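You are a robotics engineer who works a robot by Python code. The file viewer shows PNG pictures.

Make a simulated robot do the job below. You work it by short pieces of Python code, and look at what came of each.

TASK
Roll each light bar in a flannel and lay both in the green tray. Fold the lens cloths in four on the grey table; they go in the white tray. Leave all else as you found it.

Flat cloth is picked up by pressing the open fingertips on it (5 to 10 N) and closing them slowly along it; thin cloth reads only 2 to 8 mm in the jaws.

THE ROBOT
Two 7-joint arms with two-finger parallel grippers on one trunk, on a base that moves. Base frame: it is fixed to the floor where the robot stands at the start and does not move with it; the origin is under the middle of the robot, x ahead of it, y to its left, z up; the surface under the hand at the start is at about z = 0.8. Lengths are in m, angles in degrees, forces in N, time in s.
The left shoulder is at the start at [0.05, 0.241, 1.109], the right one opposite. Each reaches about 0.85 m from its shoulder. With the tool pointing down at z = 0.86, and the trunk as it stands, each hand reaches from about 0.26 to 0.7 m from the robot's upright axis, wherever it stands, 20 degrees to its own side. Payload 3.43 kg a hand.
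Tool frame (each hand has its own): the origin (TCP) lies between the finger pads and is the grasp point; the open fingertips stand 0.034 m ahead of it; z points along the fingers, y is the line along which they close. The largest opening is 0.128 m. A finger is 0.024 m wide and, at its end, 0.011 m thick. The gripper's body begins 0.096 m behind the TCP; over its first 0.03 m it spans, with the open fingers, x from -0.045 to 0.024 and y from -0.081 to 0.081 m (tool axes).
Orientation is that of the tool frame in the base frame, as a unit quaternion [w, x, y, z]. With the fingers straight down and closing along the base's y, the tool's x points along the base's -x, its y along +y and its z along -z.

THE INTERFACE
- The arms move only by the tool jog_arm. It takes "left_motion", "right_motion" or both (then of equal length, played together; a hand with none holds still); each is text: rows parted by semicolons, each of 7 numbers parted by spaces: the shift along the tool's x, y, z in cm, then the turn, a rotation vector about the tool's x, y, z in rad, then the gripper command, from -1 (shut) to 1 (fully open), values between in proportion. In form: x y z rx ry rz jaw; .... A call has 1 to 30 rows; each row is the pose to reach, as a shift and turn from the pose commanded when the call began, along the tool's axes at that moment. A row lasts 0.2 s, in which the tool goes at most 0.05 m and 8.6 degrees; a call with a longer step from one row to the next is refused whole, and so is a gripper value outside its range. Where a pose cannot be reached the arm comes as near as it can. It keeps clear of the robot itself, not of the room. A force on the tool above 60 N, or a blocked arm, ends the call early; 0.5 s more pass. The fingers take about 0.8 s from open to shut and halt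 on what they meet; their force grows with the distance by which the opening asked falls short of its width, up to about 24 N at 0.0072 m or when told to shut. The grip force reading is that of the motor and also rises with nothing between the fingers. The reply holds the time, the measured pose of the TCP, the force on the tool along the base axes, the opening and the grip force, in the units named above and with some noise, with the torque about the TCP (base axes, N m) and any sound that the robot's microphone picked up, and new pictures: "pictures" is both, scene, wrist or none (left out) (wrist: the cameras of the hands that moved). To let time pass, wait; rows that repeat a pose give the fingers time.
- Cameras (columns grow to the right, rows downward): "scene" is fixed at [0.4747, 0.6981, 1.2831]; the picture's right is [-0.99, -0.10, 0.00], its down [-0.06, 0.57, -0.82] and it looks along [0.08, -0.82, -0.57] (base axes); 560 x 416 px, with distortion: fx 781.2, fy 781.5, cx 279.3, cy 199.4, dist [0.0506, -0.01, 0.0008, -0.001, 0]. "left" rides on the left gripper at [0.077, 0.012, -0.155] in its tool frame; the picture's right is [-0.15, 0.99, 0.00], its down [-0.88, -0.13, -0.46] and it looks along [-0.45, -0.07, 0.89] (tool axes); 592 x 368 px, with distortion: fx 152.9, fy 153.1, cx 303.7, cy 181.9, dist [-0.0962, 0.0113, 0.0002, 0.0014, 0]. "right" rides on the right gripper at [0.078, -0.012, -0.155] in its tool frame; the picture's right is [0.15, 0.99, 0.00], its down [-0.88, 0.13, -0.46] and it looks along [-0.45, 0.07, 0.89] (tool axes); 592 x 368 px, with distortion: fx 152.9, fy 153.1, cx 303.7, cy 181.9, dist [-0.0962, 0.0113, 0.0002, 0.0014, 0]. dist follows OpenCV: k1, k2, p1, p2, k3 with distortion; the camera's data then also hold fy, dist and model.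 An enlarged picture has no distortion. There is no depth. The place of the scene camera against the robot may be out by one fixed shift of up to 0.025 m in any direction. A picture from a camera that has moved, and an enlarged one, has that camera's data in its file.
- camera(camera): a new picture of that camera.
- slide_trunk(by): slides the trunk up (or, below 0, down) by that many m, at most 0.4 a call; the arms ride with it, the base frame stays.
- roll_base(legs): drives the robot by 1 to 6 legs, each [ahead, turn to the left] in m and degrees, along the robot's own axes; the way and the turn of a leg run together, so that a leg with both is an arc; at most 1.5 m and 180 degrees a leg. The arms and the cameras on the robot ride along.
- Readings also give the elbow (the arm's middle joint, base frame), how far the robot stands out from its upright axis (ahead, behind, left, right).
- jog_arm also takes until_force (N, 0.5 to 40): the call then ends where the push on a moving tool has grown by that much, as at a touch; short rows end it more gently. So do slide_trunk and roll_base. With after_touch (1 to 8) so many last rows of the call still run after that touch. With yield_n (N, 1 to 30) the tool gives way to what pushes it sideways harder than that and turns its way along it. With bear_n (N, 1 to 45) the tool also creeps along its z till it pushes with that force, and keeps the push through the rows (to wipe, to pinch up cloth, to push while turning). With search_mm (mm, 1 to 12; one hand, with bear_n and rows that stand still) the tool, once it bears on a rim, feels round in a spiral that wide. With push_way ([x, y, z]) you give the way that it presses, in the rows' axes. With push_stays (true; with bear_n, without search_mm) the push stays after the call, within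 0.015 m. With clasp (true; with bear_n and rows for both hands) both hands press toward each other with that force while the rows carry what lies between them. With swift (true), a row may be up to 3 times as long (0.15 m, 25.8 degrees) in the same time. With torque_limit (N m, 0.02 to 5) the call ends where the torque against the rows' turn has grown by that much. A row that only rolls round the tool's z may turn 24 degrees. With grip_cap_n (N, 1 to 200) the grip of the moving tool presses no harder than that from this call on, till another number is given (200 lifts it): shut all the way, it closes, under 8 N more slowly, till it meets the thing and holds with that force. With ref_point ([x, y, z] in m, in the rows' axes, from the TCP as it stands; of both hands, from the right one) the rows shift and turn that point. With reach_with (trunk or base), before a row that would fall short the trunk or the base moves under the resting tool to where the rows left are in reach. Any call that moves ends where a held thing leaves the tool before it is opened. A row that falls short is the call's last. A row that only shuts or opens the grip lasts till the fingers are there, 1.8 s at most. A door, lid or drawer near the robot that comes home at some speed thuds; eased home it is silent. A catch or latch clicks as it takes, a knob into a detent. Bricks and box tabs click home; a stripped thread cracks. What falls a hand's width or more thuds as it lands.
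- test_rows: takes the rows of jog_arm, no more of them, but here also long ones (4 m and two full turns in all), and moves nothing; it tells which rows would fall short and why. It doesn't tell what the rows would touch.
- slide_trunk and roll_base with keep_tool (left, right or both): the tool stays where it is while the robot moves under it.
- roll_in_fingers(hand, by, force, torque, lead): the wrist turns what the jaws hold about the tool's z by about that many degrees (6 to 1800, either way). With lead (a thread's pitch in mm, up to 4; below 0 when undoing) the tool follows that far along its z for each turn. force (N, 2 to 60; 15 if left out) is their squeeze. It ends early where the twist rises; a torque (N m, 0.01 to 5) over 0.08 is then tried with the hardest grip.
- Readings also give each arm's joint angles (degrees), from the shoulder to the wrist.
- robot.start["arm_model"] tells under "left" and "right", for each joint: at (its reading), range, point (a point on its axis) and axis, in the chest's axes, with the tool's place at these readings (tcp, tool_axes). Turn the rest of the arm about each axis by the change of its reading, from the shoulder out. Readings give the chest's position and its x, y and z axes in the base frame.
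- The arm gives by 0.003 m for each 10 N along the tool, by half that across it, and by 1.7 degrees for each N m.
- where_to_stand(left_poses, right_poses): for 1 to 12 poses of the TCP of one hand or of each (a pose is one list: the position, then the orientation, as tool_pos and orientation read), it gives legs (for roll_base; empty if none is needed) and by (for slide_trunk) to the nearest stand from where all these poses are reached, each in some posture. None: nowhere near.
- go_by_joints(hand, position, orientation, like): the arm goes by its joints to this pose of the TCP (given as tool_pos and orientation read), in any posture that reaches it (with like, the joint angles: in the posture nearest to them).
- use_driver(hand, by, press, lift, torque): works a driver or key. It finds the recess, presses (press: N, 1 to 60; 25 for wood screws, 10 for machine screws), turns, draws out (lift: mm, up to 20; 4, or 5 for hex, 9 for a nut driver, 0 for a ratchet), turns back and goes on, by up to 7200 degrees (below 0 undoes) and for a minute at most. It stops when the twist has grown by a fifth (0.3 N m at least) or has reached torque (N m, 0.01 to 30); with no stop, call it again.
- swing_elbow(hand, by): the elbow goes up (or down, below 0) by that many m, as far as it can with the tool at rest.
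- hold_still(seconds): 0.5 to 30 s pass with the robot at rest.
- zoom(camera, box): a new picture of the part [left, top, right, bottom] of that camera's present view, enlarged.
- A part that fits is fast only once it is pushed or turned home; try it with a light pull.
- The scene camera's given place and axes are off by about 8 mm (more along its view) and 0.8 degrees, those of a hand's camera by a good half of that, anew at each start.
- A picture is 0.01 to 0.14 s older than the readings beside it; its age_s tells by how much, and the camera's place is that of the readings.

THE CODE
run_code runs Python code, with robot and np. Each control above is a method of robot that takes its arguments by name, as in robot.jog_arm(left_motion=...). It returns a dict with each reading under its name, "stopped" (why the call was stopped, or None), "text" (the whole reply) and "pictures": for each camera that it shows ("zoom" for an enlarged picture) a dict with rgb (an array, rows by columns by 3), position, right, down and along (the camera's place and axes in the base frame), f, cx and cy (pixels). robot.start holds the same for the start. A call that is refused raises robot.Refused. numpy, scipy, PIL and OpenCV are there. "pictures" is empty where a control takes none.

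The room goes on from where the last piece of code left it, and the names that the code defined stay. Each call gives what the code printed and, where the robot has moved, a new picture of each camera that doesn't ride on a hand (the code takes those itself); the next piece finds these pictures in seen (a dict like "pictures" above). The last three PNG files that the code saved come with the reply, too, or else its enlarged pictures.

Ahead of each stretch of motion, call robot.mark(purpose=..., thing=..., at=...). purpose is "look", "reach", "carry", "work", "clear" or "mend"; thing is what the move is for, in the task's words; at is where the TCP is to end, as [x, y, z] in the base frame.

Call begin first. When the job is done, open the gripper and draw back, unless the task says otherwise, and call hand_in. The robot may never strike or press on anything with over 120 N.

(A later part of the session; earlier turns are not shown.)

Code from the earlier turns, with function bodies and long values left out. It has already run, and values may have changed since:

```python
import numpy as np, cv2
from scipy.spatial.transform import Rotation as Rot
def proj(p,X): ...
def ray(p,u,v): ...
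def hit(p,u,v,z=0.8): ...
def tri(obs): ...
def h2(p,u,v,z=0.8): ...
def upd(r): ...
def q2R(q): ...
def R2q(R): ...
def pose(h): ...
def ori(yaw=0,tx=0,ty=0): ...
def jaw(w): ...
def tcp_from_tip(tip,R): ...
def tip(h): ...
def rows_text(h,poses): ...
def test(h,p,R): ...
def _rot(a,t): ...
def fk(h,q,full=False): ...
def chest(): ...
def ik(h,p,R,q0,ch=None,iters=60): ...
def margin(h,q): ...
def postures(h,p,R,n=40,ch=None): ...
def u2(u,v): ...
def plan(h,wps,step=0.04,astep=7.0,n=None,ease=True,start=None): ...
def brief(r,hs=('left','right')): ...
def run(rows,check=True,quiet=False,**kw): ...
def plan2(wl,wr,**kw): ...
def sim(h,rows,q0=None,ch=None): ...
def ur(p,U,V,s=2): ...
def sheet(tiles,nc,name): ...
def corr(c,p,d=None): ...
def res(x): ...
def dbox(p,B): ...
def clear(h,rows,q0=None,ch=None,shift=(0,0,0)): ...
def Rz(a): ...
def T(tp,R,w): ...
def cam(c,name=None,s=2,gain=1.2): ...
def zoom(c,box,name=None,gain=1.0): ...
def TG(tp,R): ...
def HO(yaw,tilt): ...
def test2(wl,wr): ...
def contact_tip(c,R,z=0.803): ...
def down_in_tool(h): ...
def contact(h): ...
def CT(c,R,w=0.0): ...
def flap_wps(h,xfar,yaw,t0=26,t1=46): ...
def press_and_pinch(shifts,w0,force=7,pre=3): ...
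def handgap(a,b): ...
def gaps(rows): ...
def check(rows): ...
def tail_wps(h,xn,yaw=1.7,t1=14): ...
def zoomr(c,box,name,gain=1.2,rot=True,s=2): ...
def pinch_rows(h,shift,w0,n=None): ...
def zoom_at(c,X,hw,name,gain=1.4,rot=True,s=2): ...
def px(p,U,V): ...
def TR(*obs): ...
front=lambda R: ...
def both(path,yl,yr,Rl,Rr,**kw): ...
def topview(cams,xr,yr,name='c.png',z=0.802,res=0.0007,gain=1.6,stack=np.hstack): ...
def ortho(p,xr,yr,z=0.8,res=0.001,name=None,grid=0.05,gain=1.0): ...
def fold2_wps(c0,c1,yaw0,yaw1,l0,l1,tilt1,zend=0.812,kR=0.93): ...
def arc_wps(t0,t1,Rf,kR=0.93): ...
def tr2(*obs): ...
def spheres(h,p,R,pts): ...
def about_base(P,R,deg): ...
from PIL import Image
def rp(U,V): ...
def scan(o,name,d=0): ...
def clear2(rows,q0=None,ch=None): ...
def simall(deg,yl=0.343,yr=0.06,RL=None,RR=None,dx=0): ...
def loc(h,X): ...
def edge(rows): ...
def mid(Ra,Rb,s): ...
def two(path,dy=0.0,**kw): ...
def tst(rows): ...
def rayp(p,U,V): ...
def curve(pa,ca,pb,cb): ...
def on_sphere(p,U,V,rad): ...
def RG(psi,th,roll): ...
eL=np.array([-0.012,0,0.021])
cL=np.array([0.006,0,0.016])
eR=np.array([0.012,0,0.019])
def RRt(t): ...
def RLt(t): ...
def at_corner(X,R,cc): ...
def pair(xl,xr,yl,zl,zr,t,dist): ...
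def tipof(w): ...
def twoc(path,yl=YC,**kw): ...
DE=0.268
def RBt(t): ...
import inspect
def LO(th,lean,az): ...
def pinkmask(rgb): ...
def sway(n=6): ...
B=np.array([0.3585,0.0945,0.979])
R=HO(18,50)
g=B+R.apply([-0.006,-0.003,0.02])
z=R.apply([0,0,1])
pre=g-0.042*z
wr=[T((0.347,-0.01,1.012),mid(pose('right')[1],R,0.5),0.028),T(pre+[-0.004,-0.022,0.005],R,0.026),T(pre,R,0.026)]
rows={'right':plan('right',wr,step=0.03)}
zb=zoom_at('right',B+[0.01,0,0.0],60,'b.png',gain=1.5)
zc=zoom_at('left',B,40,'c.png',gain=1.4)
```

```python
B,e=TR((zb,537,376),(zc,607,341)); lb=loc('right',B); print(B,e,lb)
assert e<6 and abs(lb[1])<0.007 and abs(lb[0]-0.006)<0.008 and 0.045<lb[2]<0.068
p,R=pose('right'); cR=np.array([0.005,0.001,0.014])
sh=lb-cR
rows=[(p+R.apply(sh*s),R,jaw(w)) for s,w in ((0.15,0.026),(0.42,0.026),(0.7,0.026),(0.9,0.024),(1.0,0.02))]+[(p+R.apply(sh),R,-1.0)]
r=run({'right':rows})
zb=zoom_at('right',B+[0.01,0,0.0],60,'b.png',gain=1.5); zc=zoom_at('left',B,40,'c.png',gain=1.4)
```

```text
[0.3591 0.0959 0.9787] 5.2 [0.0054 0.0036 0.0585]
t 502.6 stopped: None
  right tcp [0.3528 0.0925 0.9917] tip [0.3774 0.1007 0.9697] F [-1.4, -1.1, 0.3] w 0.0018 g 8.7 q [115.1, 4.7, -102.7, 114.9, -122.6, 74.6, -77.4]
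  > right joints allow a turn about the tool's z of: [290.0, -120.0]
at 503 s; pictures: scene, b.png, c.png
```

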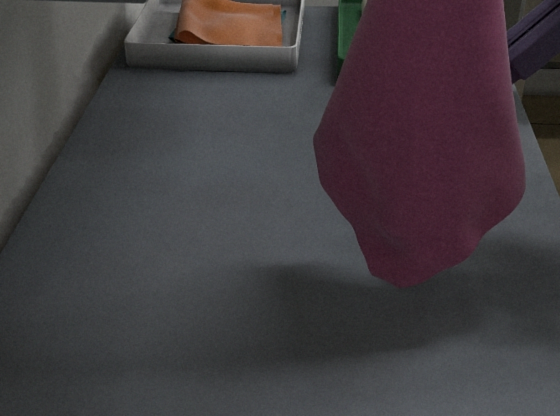

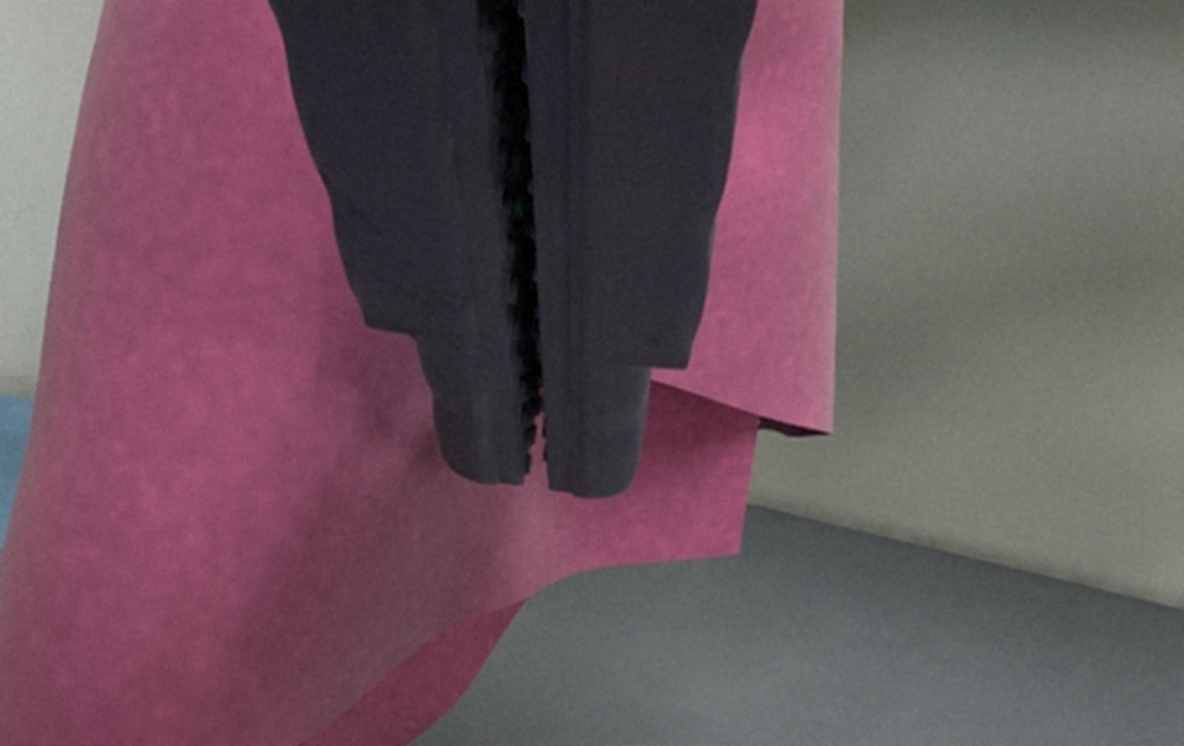

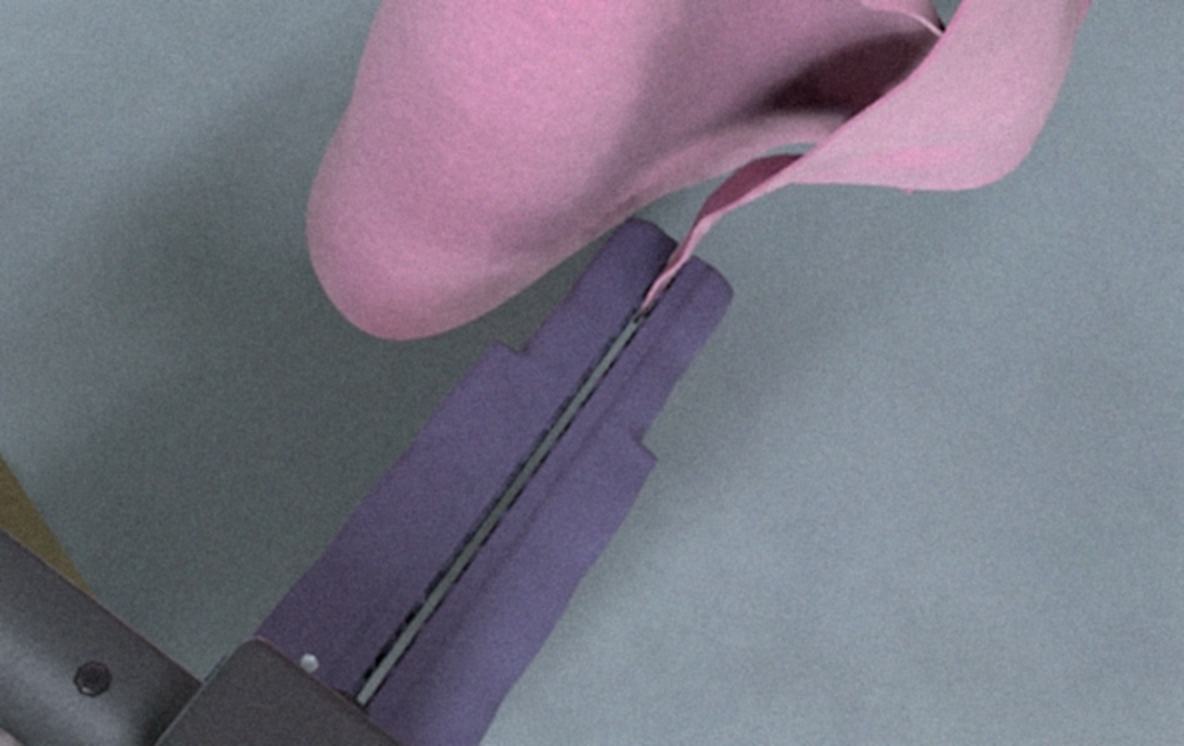

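```python
r=upd(robot.hold_still(seconds=0.5)); brief(r)
Xt=tip('right')
zb=zoom_at('right',Xt+[0.0,0,0.008],30,'b.png',gain=2.2); zc=zoom_at('left',Xt+[0,0,0.01],22,'c.png',gain=1.4)
for nm,z_ in (('b.png',zb),('c.png',zc)):
    from PIL import ImageDraw
    im=Image.open(nm).convert('RGB'); dr=ImageDraw.Draw(im); p,R=pose('right'); Hh,Ww=z_['rgb'].shape[:2]
    for x in (-0.012,0,0.012):
        for zz in (0.004,0.014,0.024,0.032):
            u,v=proj(z_,p+R.apply([x,0,zz])); U,V=(Ww-1-u+.5)*2-.5,(Hh-1-v+.5)*2-.5
            dr.ellipse([U-3,V-3,U+3,V+3],fill={-0.012:'yellow',0:'cyan',0.012:'lime'}[x]); dr.text((U+6,V-5),'%d'%(zz*1000),fill='white')
    im.save(nm)
```

```text
t 503.1 stopped: None
  left tcp [0.3981 0.1111 1.2429] tip [0.4003 0.105  1.2095] F [1.2, 0.2, -0.5] w 0.0018 g 23.6 q [139.9, 12.4, -114.8, 47.8, 140.8, -105.4, 96.3]
  right tcp [0.3528 0.0925 0.9917] tip [0.3774 0.1007 0.9697] F [-1.4, -1.1, 0.4] w 0.0018 g 8.8 q [115.1, 4.7, -102.7, 114.9, -122.6, 74.6, -77.4]
at 503 s; pictures: scene, b.png, c.png
```

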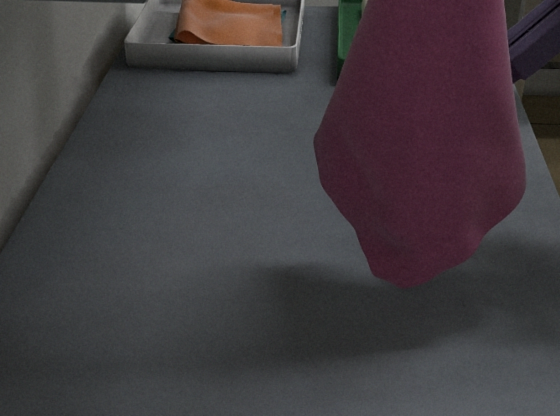

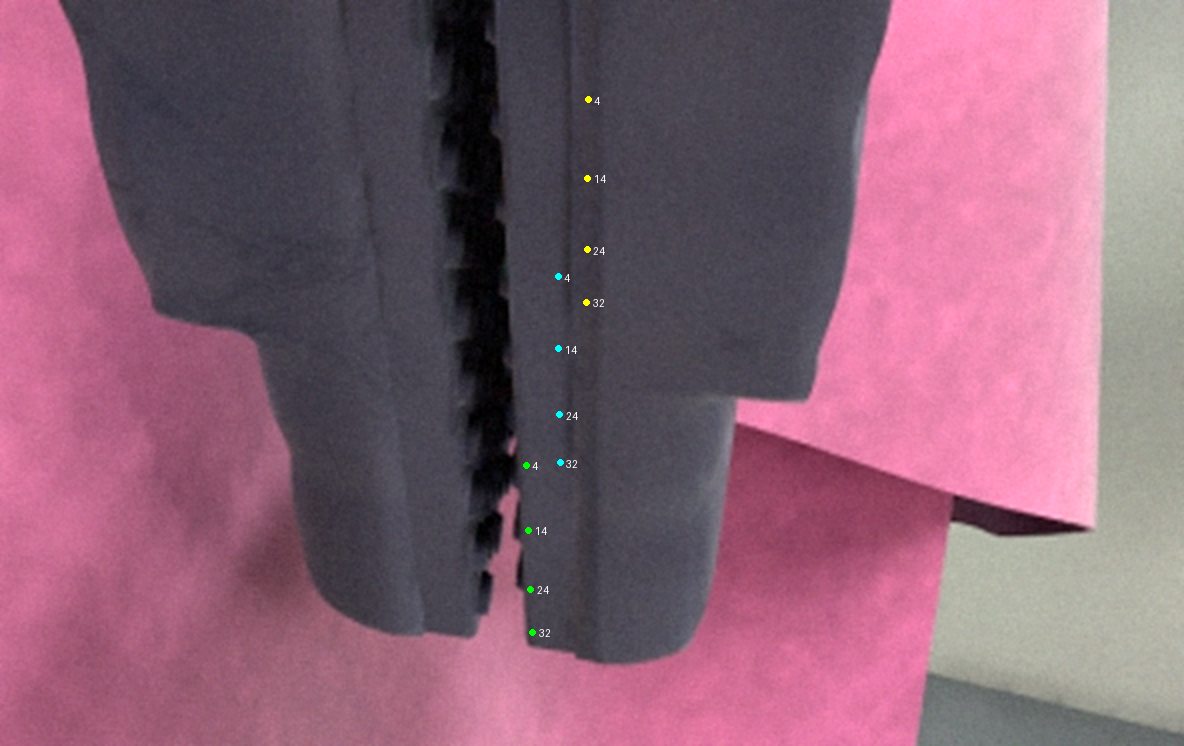

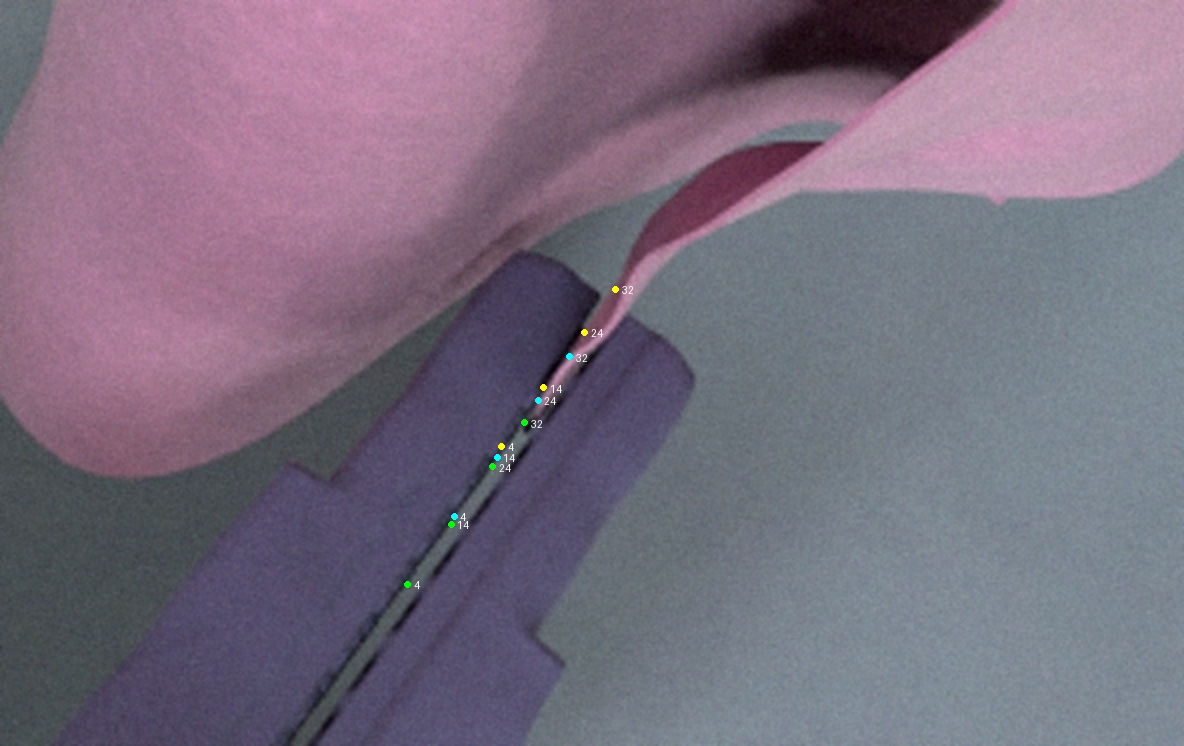

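```python
p,R=pose('right'); sh=np.array([-0.006,-0.005,0.006])
rows=[(p,R,jaw(0.014)),(p+R.apply([0,-0.003,0]),R,jaw(0.014)),(p+R.apply([-0.003,-0.005,0.002]),R,jaw(0.014)),(p+R.apply(sh),R,jaw(0.014)),(p+R.apply(sh),R,-1.0)]
robot.mark(purpose='mend',thing='pink lens cloth',at=list(map(float,rows[-1][0])))
r=run({'right':rows})
def bite(h,cams):
    Xt=tip(h); out=[]
    for c_,hw,gn,nm in cams:
        z_=zoom_at(c_,Xt+[0.0,0,0.008],hw,nm,gain=gn); out.append(z_)
        im=Image.open(nm).convert('RGB'); dr=ImageDraw.Draw(im); p,R=pose(h); Hh,Ww=z_['rgb'].shape[:2]
        for x in (-0.012,0,0.012):
            for zz in (0.004,0.014,0.024,0.032):
                u,v=proj(z_,p+R.apply([x,0,zz])); U,V=((Ww-1-u+.5)*2-.5,(Hh-1-v+.5)*2-.5) if z_['rot'] else ((u+.5)*2-.5,(v+.5)*2-.5)
                dr.ellipse([U-3,V-3,U+3,V+3],fill={-0.012:'yellow',0:'cyan',0.012:'lime'}[x]); dr.text((U+6,V-5),'%d'%(zz*1000),fill='white')
        im.save(nm)
    return out
zb,zc=bite('right',[('right',30,2.2,'b.png'),('left',22,1.4,'c.png')])
```

```text
t 505.8 stopped: None
  right tcp [0.362  0.0908 0.9917] tip [0.3867 0.099  0.9698] F [-0.4, 0.2, -0.8] w 0.0018 g 24.3 q [114.8, 5.3, -103.3, 113.9, -123.2, 73.7, -78.5]
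  > right joints allow a turn about the tool's z of: [290.0, -110.0]
at 506 s; pictures: scene, b.png, c.png
```

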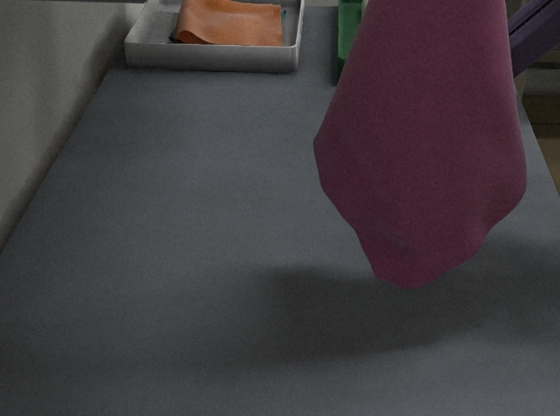

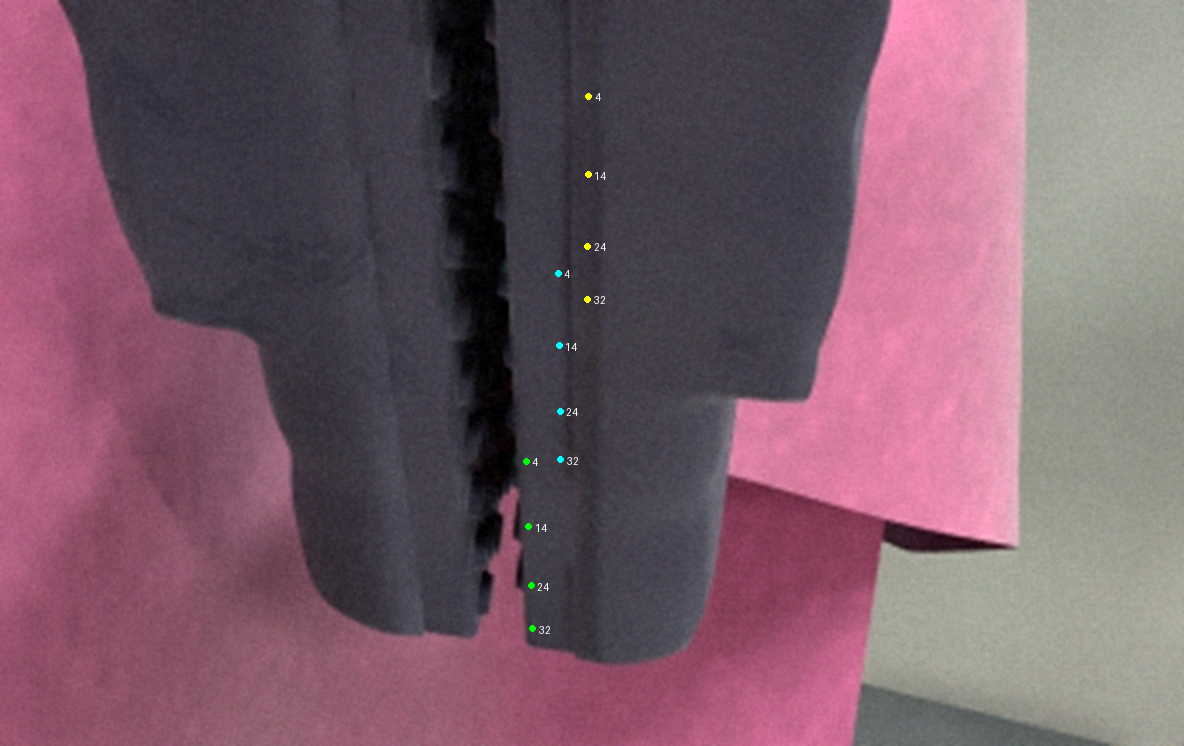

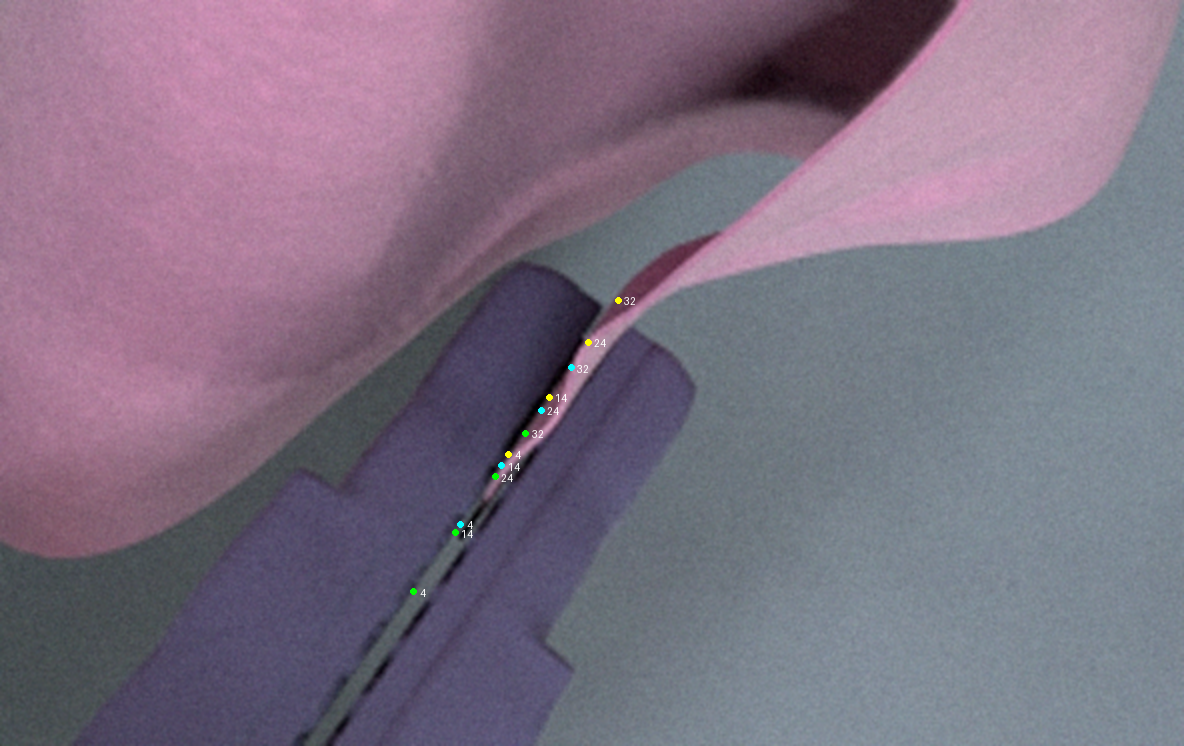

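```python
print('old',eL,eR,cL,cR,DE); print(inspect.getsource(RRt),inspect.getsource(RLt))
cL=np.array([0.005,0,0.004]); eL=np.array([-0.012,0,0.0]); cR=np.array([0.006,0,0.014]); eR=np.array([-0.012,0,0.006]); DE=0.262
lay=[(0.31,1.119,35),(0.39,1.077,41),(0.458,1.028,46),(0.518,0.973,48),(0.562,0.926,47)]
ret=[(0.495,0.946,46),(0.428,0.922,44),(0.379,0.876,42),(0.355,0.836,42)]
def spread_rows():
    a,b=pair(0.295,0.295,0.343,1.162,1.162,34,DE)
    R0=pose('right')[1]
    wl=[TG((0.38,0.16,1.205),LO(20,15,-35)),TG((0.345,0.245,1.18),LO(-22,24,-12)),a]
    wr=[TG((0.372,0.05,1.005),mid(R0,b[1],0.3)),TG((0.34,0.04,1.075),mid(R0,b[1],0.65)),b]
    return plan2(wl,wr,step=0.03)
for yw,ty in ((50,0),(60,-8),(66,-12)):
    RRt=lambda t,yw=yw,ty=ty: Rz(6)*Rot.from_euler('y',-t,degrees=True)*ori(yw,0,ty)
    rs=spread_rows(); print(yw,ty,np.round(edge(rs),3)); o=clear('right',rs['right']); tst(rs)
    W=[pair(x,x,0.341,z,z,t,DE) for x,z,t in lay+ret]
    rr=plan('right',[w[1] for w in W],start=rs['right'][-1]); o2=clear('right',rr,q0=o[-1][0]); print(np.round(np.min([x[0] for x in o2],0)),np.round(np.max([x[0] for x in o2],0)))
o=clear('left',rs['left']); rl=plan('left',[w[0] for w in W],start=rs['left'][-1]); o2=clear('left',rl,q0=o[-1][0]); clear2(rs['left']); gaps(rs)
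```

```text
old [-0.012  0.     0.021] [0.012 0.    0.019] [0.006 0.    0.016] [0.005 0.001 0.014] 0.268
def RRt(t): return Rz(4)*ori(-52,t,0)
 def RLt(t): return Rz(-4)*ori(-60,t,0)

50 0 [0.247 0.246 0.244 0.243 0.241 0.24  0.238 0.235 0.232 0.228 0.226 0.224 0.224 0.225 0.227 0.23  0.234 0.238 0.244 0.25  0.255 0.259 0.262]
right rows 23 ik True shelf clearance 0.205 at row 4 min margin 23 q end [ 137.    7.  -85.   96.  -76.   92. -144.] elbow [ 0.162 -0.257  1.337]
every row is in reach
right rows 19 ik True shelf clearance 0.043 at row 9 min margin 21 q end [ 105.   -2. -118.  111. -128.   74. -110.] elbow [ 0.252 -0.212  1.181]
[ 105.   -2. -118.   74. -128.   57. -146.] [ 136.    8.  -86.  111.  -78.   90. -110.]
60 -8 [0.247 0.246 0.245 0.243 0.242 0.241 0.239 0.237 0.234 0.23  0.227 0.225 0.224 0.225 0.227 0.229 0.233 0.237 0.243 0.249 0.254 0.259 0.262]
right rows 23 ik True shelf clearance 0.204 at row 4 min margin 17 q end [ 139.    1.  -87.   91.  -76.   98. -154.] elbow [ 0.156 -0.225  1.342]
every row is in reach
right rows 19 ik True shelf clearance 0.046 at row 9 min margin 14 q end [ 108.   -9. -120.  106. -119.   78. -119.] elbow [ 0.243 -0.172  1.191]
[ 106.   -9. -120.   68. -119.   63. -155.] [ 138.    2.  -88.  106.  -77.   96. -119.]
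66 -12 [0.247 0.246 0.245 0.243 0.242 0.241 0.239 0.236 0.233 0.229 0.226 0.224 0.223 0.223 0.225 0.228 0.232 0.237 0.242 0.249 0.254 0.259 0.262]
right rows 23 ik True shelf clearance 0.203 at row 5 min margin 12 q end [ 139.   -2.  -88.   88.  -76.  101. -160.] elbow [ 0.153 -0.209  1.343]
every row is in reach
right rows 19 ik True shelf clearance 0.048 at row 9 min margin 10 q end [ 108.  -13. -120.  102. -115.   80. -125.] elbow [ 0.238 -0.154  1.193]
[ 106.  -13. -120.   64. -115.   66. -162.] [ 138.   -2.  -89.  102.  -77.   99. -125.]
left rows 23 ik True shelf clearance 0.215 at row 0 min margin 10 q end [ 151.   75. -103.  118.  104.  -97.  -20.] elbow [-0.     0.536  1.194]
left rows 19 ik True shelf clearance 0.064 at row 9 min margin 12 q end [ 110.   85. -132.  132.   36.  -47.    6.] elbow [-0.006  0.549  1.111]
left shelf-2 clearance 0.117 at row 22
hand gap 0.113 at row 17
at 506 s; pictures: scene
```

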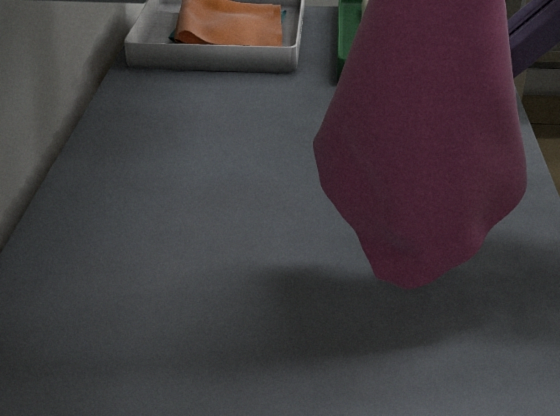

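```python
def RRt(t): return Rz(6)*Rot.from_euler('y',-t,degrees=True)*ori(60,0,-8)
DE=0.260
rs=spread_rows()
robot.mark(purpose='mend',thing='pink lens cloth',at=list(map(float,rs['left'][-1][0])))
r=run(rs)
pl=cam('left','l.png'); pr=cam('right','r.png'); ps=cam('scene','s.png',gain=1.8)
```

```text
t 511.2 stopped: None
  left tcp [0.2947 0.3388 1.1672] tip [0.3136 0.3376 1.1389] F [-0.3, -0.3, -0.1] w 0.0018 g 23.8 q [149.5, 74.9, -101.0, 117.8, 104.1, -97.7, -20.2]
  right tcp [0.2896 0.0573 1.1752] tip [0.3088 0.0547 1.1473] F [1.0, -0.6, -2.7] w 0.0018 g 24.1 q [138.2, 0.6, -86.5, 90.5, -76.3, 98.0, -153.9]
  > left joints allow a turn about the tool's z of: [150.0, -190.0]
  > right joints allow a turn about the tool's z of: [100.0, -20.0]
at 512 s; pictures: scene, l.png, r.png, s.png
```

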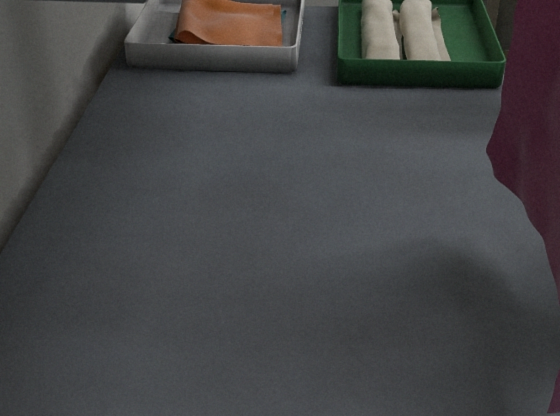

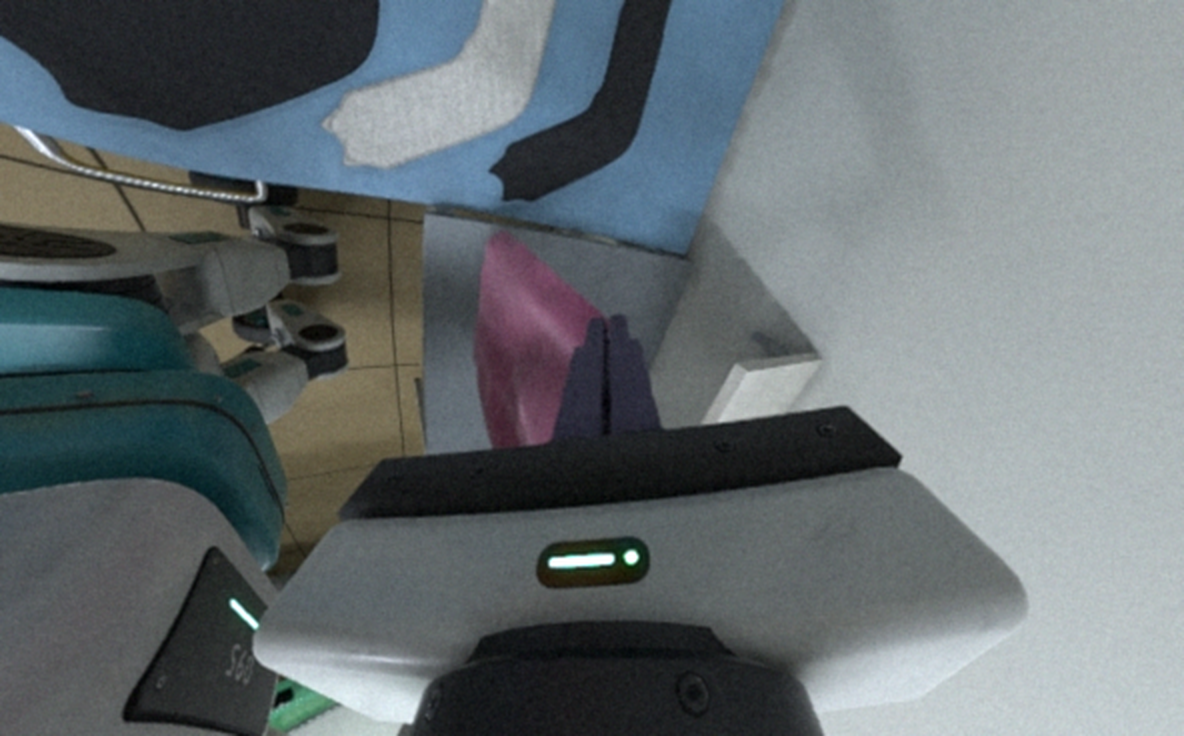

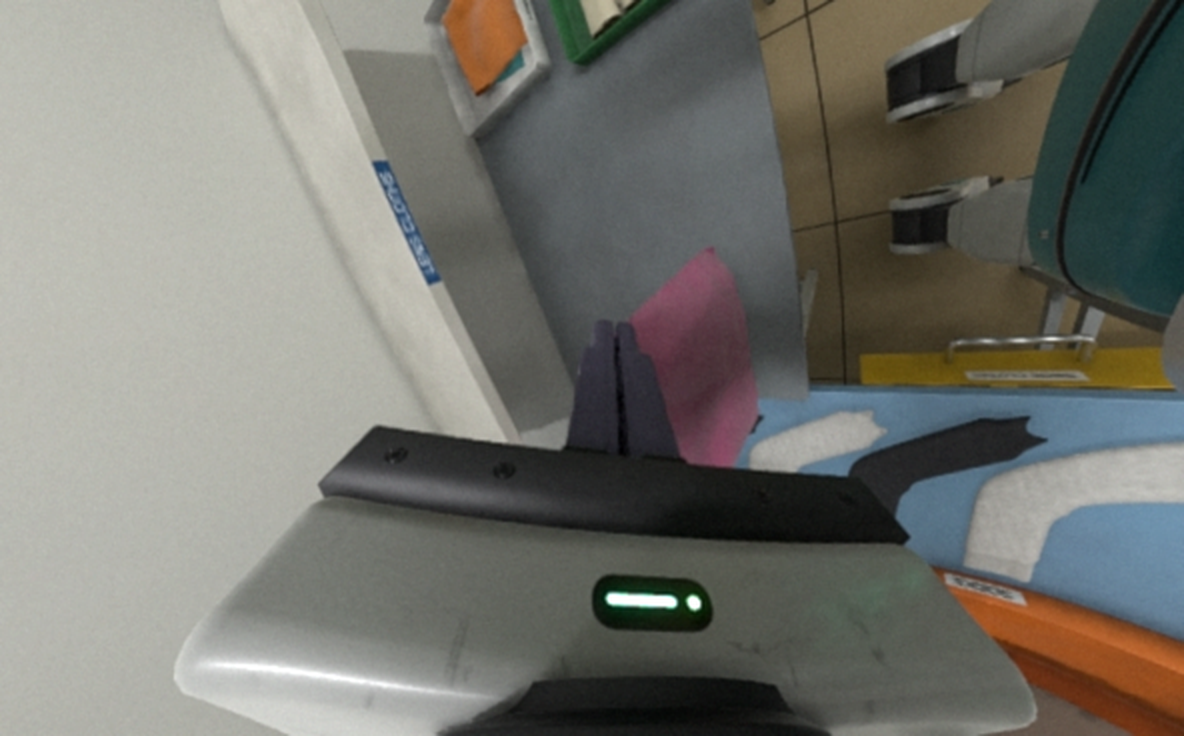

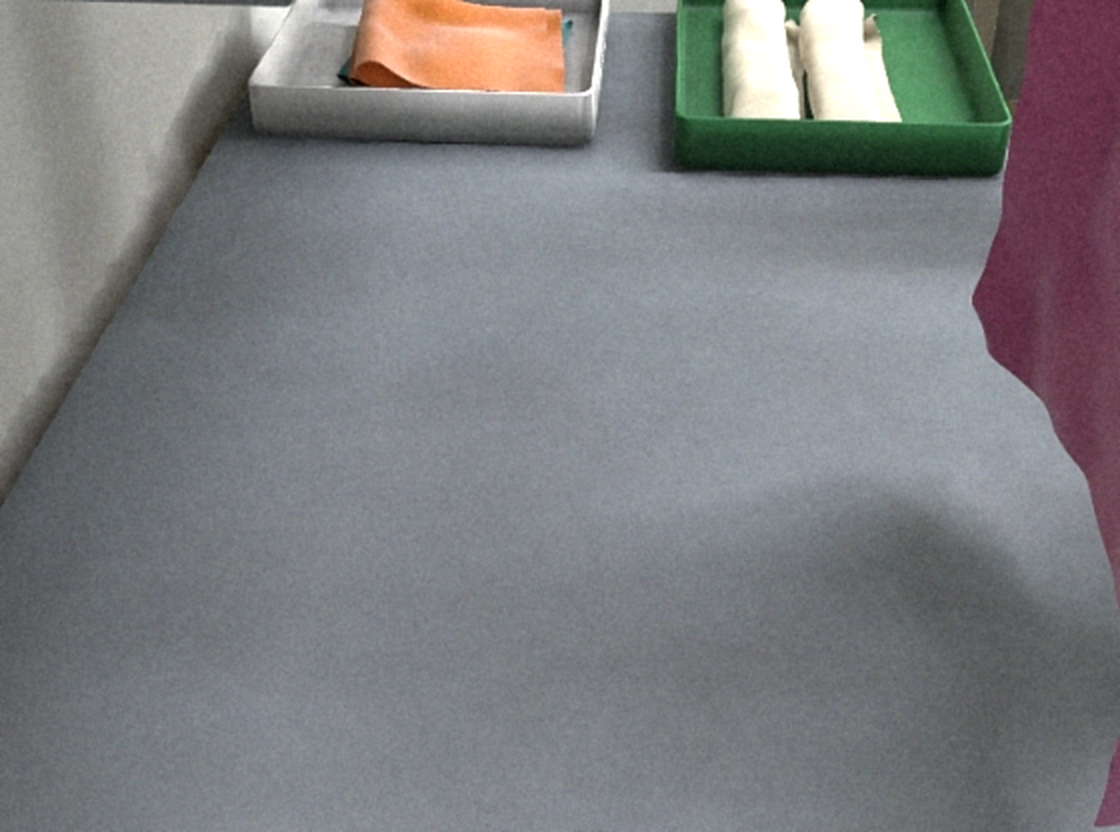

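```python
X0=np.array([0.30,0.19,0.92])
zb=zoom_at('right',X0,95,'b.png',gain=1.7); zc=zoom_at('left',X0,95,'c.png',gain=1.6); za=zoom('scene',[300,0,560,416],'a.png',gain=2.2)
```

```text
at 512 s; pictures: b.png, c.png, a.png
```

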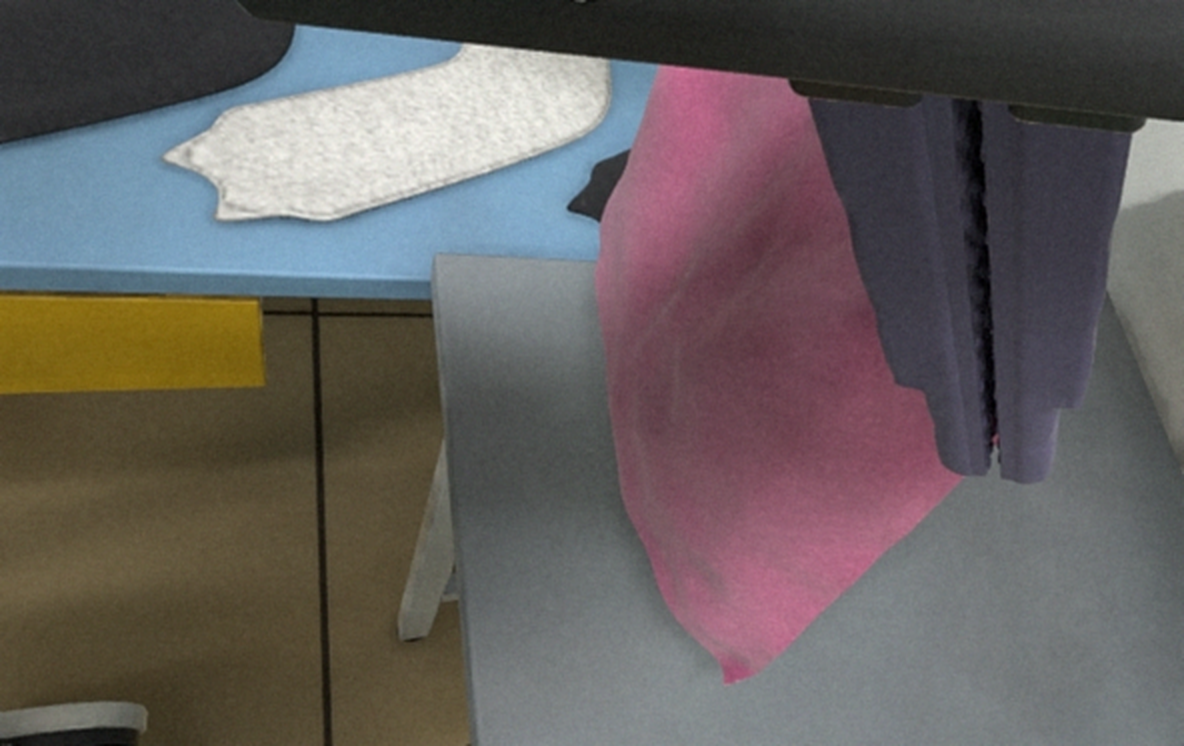

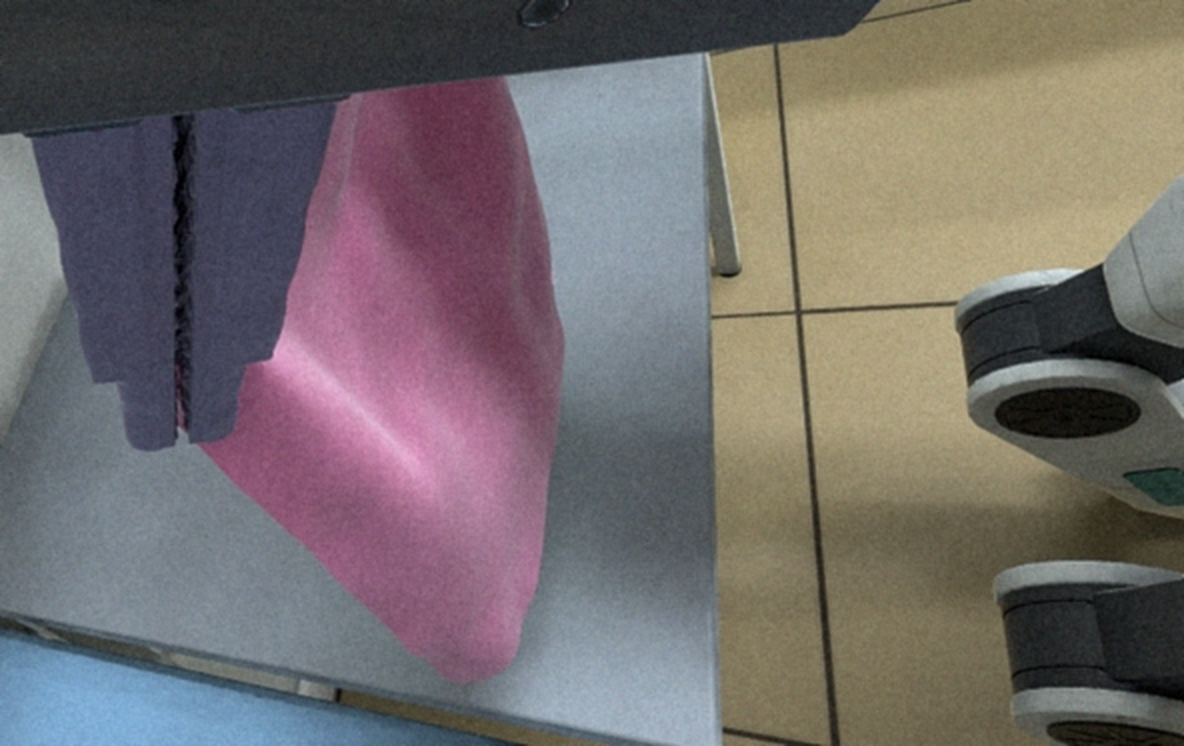

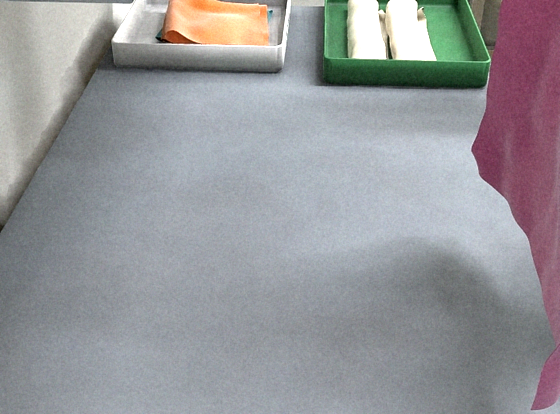

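```python
za=zoom('scene',[0,0,560,416],'a.png',gain=2.2); za['rot']=False; za['s']=1
print('right lower',TR((za,472,150),(zb,728,683)))
print('left lower',TR((za,532,408),(zc,462,682)), TR((za,532,408),(zc,500,675)))
print('bottom edge'); curve(zb,[(680,625),(640,540),(615,450),(603,350),(597,280)],zc,[(503,78),(535,180),(552,270),(563,340),(550,470),(535,600),(515,660),(462,682)])
print(za['rgb'].shape)
```

```text
right lower (array([0.3409, 0.0416, 0.8821]), np.float64(12.7))
left lower (array([0.3333, 0.3287, 0.8549]), np.float64(4.8)) (array([0.325 , 0.3152, 0.836 ]), np.float64(8.7))
bottom edge
   [0.3145 0.0764 0.8744] 0.1
   [0.3054 0.1232 0.8616] 0.1
   [0.3424 0.2372 0.7014] 0.2
   [0.3105 0.2516 0.8208] 0.4
   [0.2883 0.2448 0.906 ] 0.0
(414, 560, 3)
at 512 s; pictures: a.png
```

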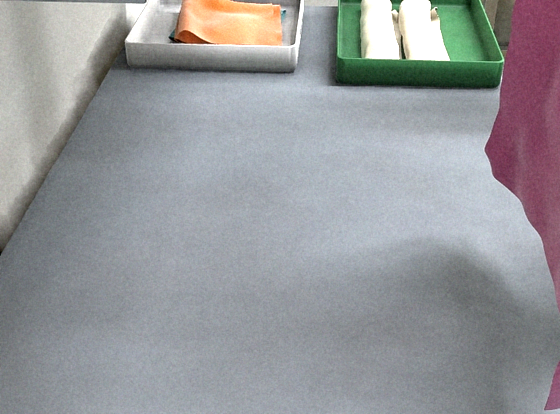

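```python
DE=0.265
rows=twoc(lay,yl=0.344,step=0.03)
check(rows); print(np.round(edge(rows),3))
robot.mark(purpose='work',thing='pink lens cloth',at=list(map(float,rows['left'][-1][0])))
r=run(rows)
topview(['scene','left','right'],(0.28,0.62),(0.0,0.42),'c.png',res=0.0008)
ps=cam('scene','s.png',gain=1.8)
```

```text
left rows 15 ik True shelf clearance 0.065 at row 12 min margin 19 q end [ 109.   56. -120.   92.   66.  -37.  -12.] elbow [0.13  0.489 1.161]
right rows 15 ik True shelf clearance 0.045 at row 12 min margin 16 q end [ 106.   -7. -117.   68. -114.   63. -155.] elbow [ 0.247 -0.186  1.186]
hand gap 0.136 at row 0
[0.262 0.264 0.265 0.265 0.265 0.265 0.265 0.265 0.265 0.265 0.265 0.265 0.265 0.265 0.265]
t 515.8 stopped: None
  left tcp [0.5605 0.339  0.9309] tip [0.5855 0.3371 0.9079] F [-2.0, -0.3, 1.8] w 0.0018 g 23.9 q [109.9, 55.7, -121.2, 92.1, 66.3, -36.5, -11.6]
  right tcp [0.5537 0.0529 0.9366] tip [0.5787 0.0506 0.9137] F [-2.1, 0.6, 0.0] w 0.0018 g 24.0 q [106.2, -6.7, -117.2, 67.6, -113.9, 63.4, -155.5]
  > left joints allow a turn about the tool's z of: [170.0, -190.0]
  > right joints allow a turn about the tool's z of: [350.0, -20.0]
at 516 s; pictures: scene, c.png, s.png
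```

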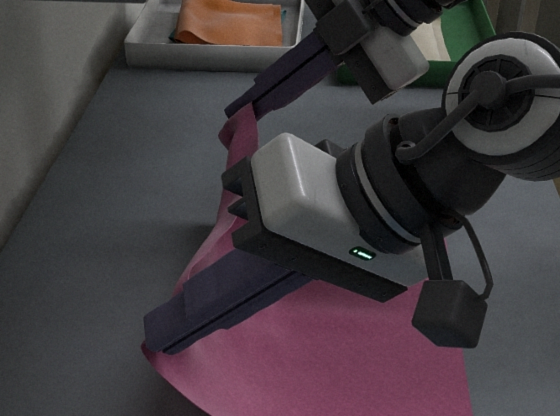

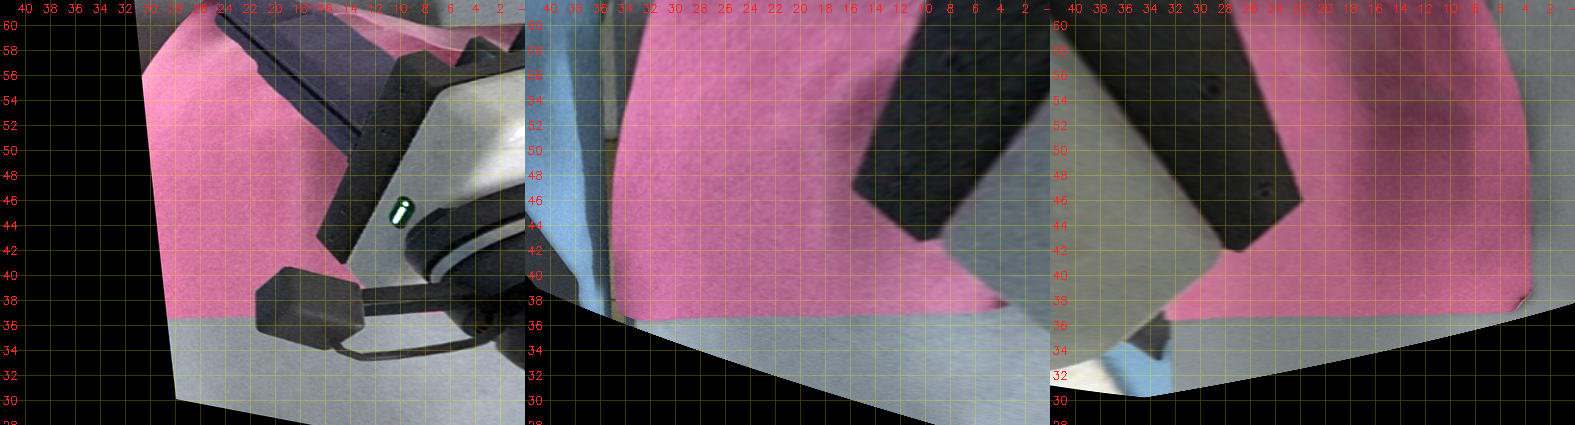

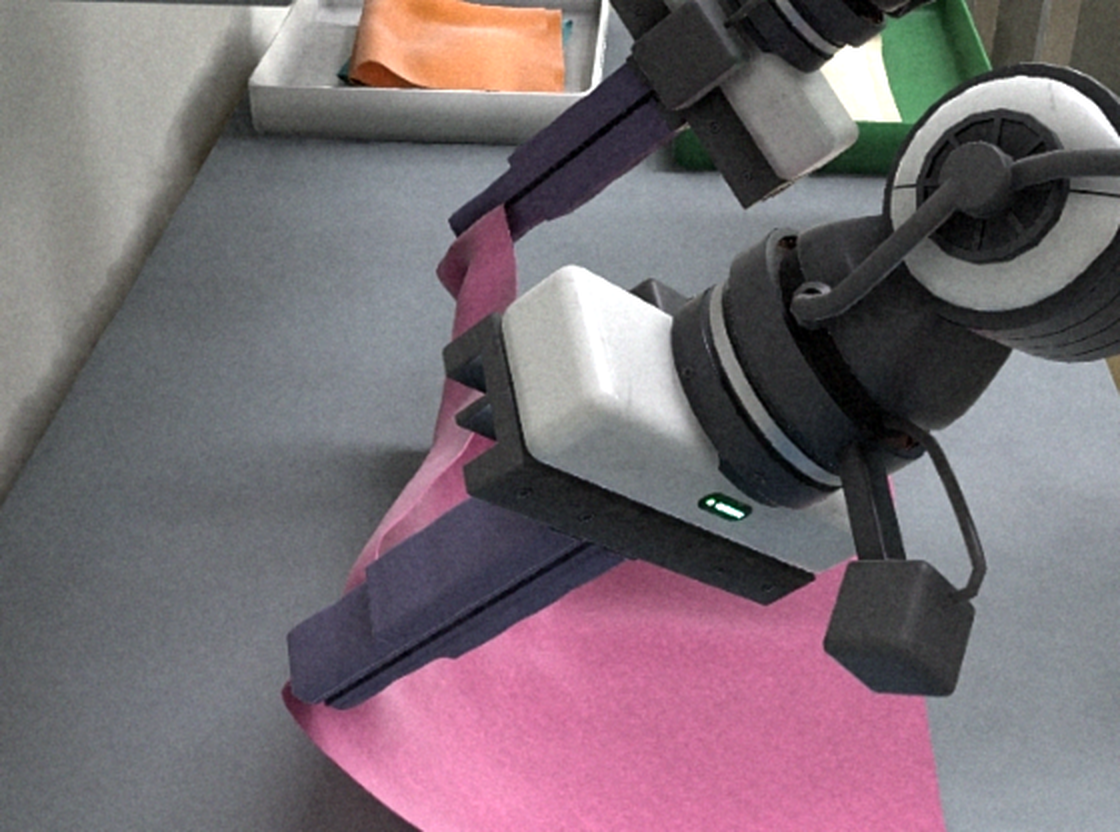

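```python
zb=zoom_at('right',[0.385,0.05,0.802],40,'b.png',gain=1.7); zc=zoom_at('left',[0.385,0.33,0.802],45,'c.png',gain=1.6)
Image.fromarray(ortho(cam('right'),(0.34,0.46),(0.0,0.12),z=0.802,res=0.0002,gain=1.6,grid=0.02)).save('a.png')
```

```text
at 516 s; pictures: b.png, c.png, a.png
```

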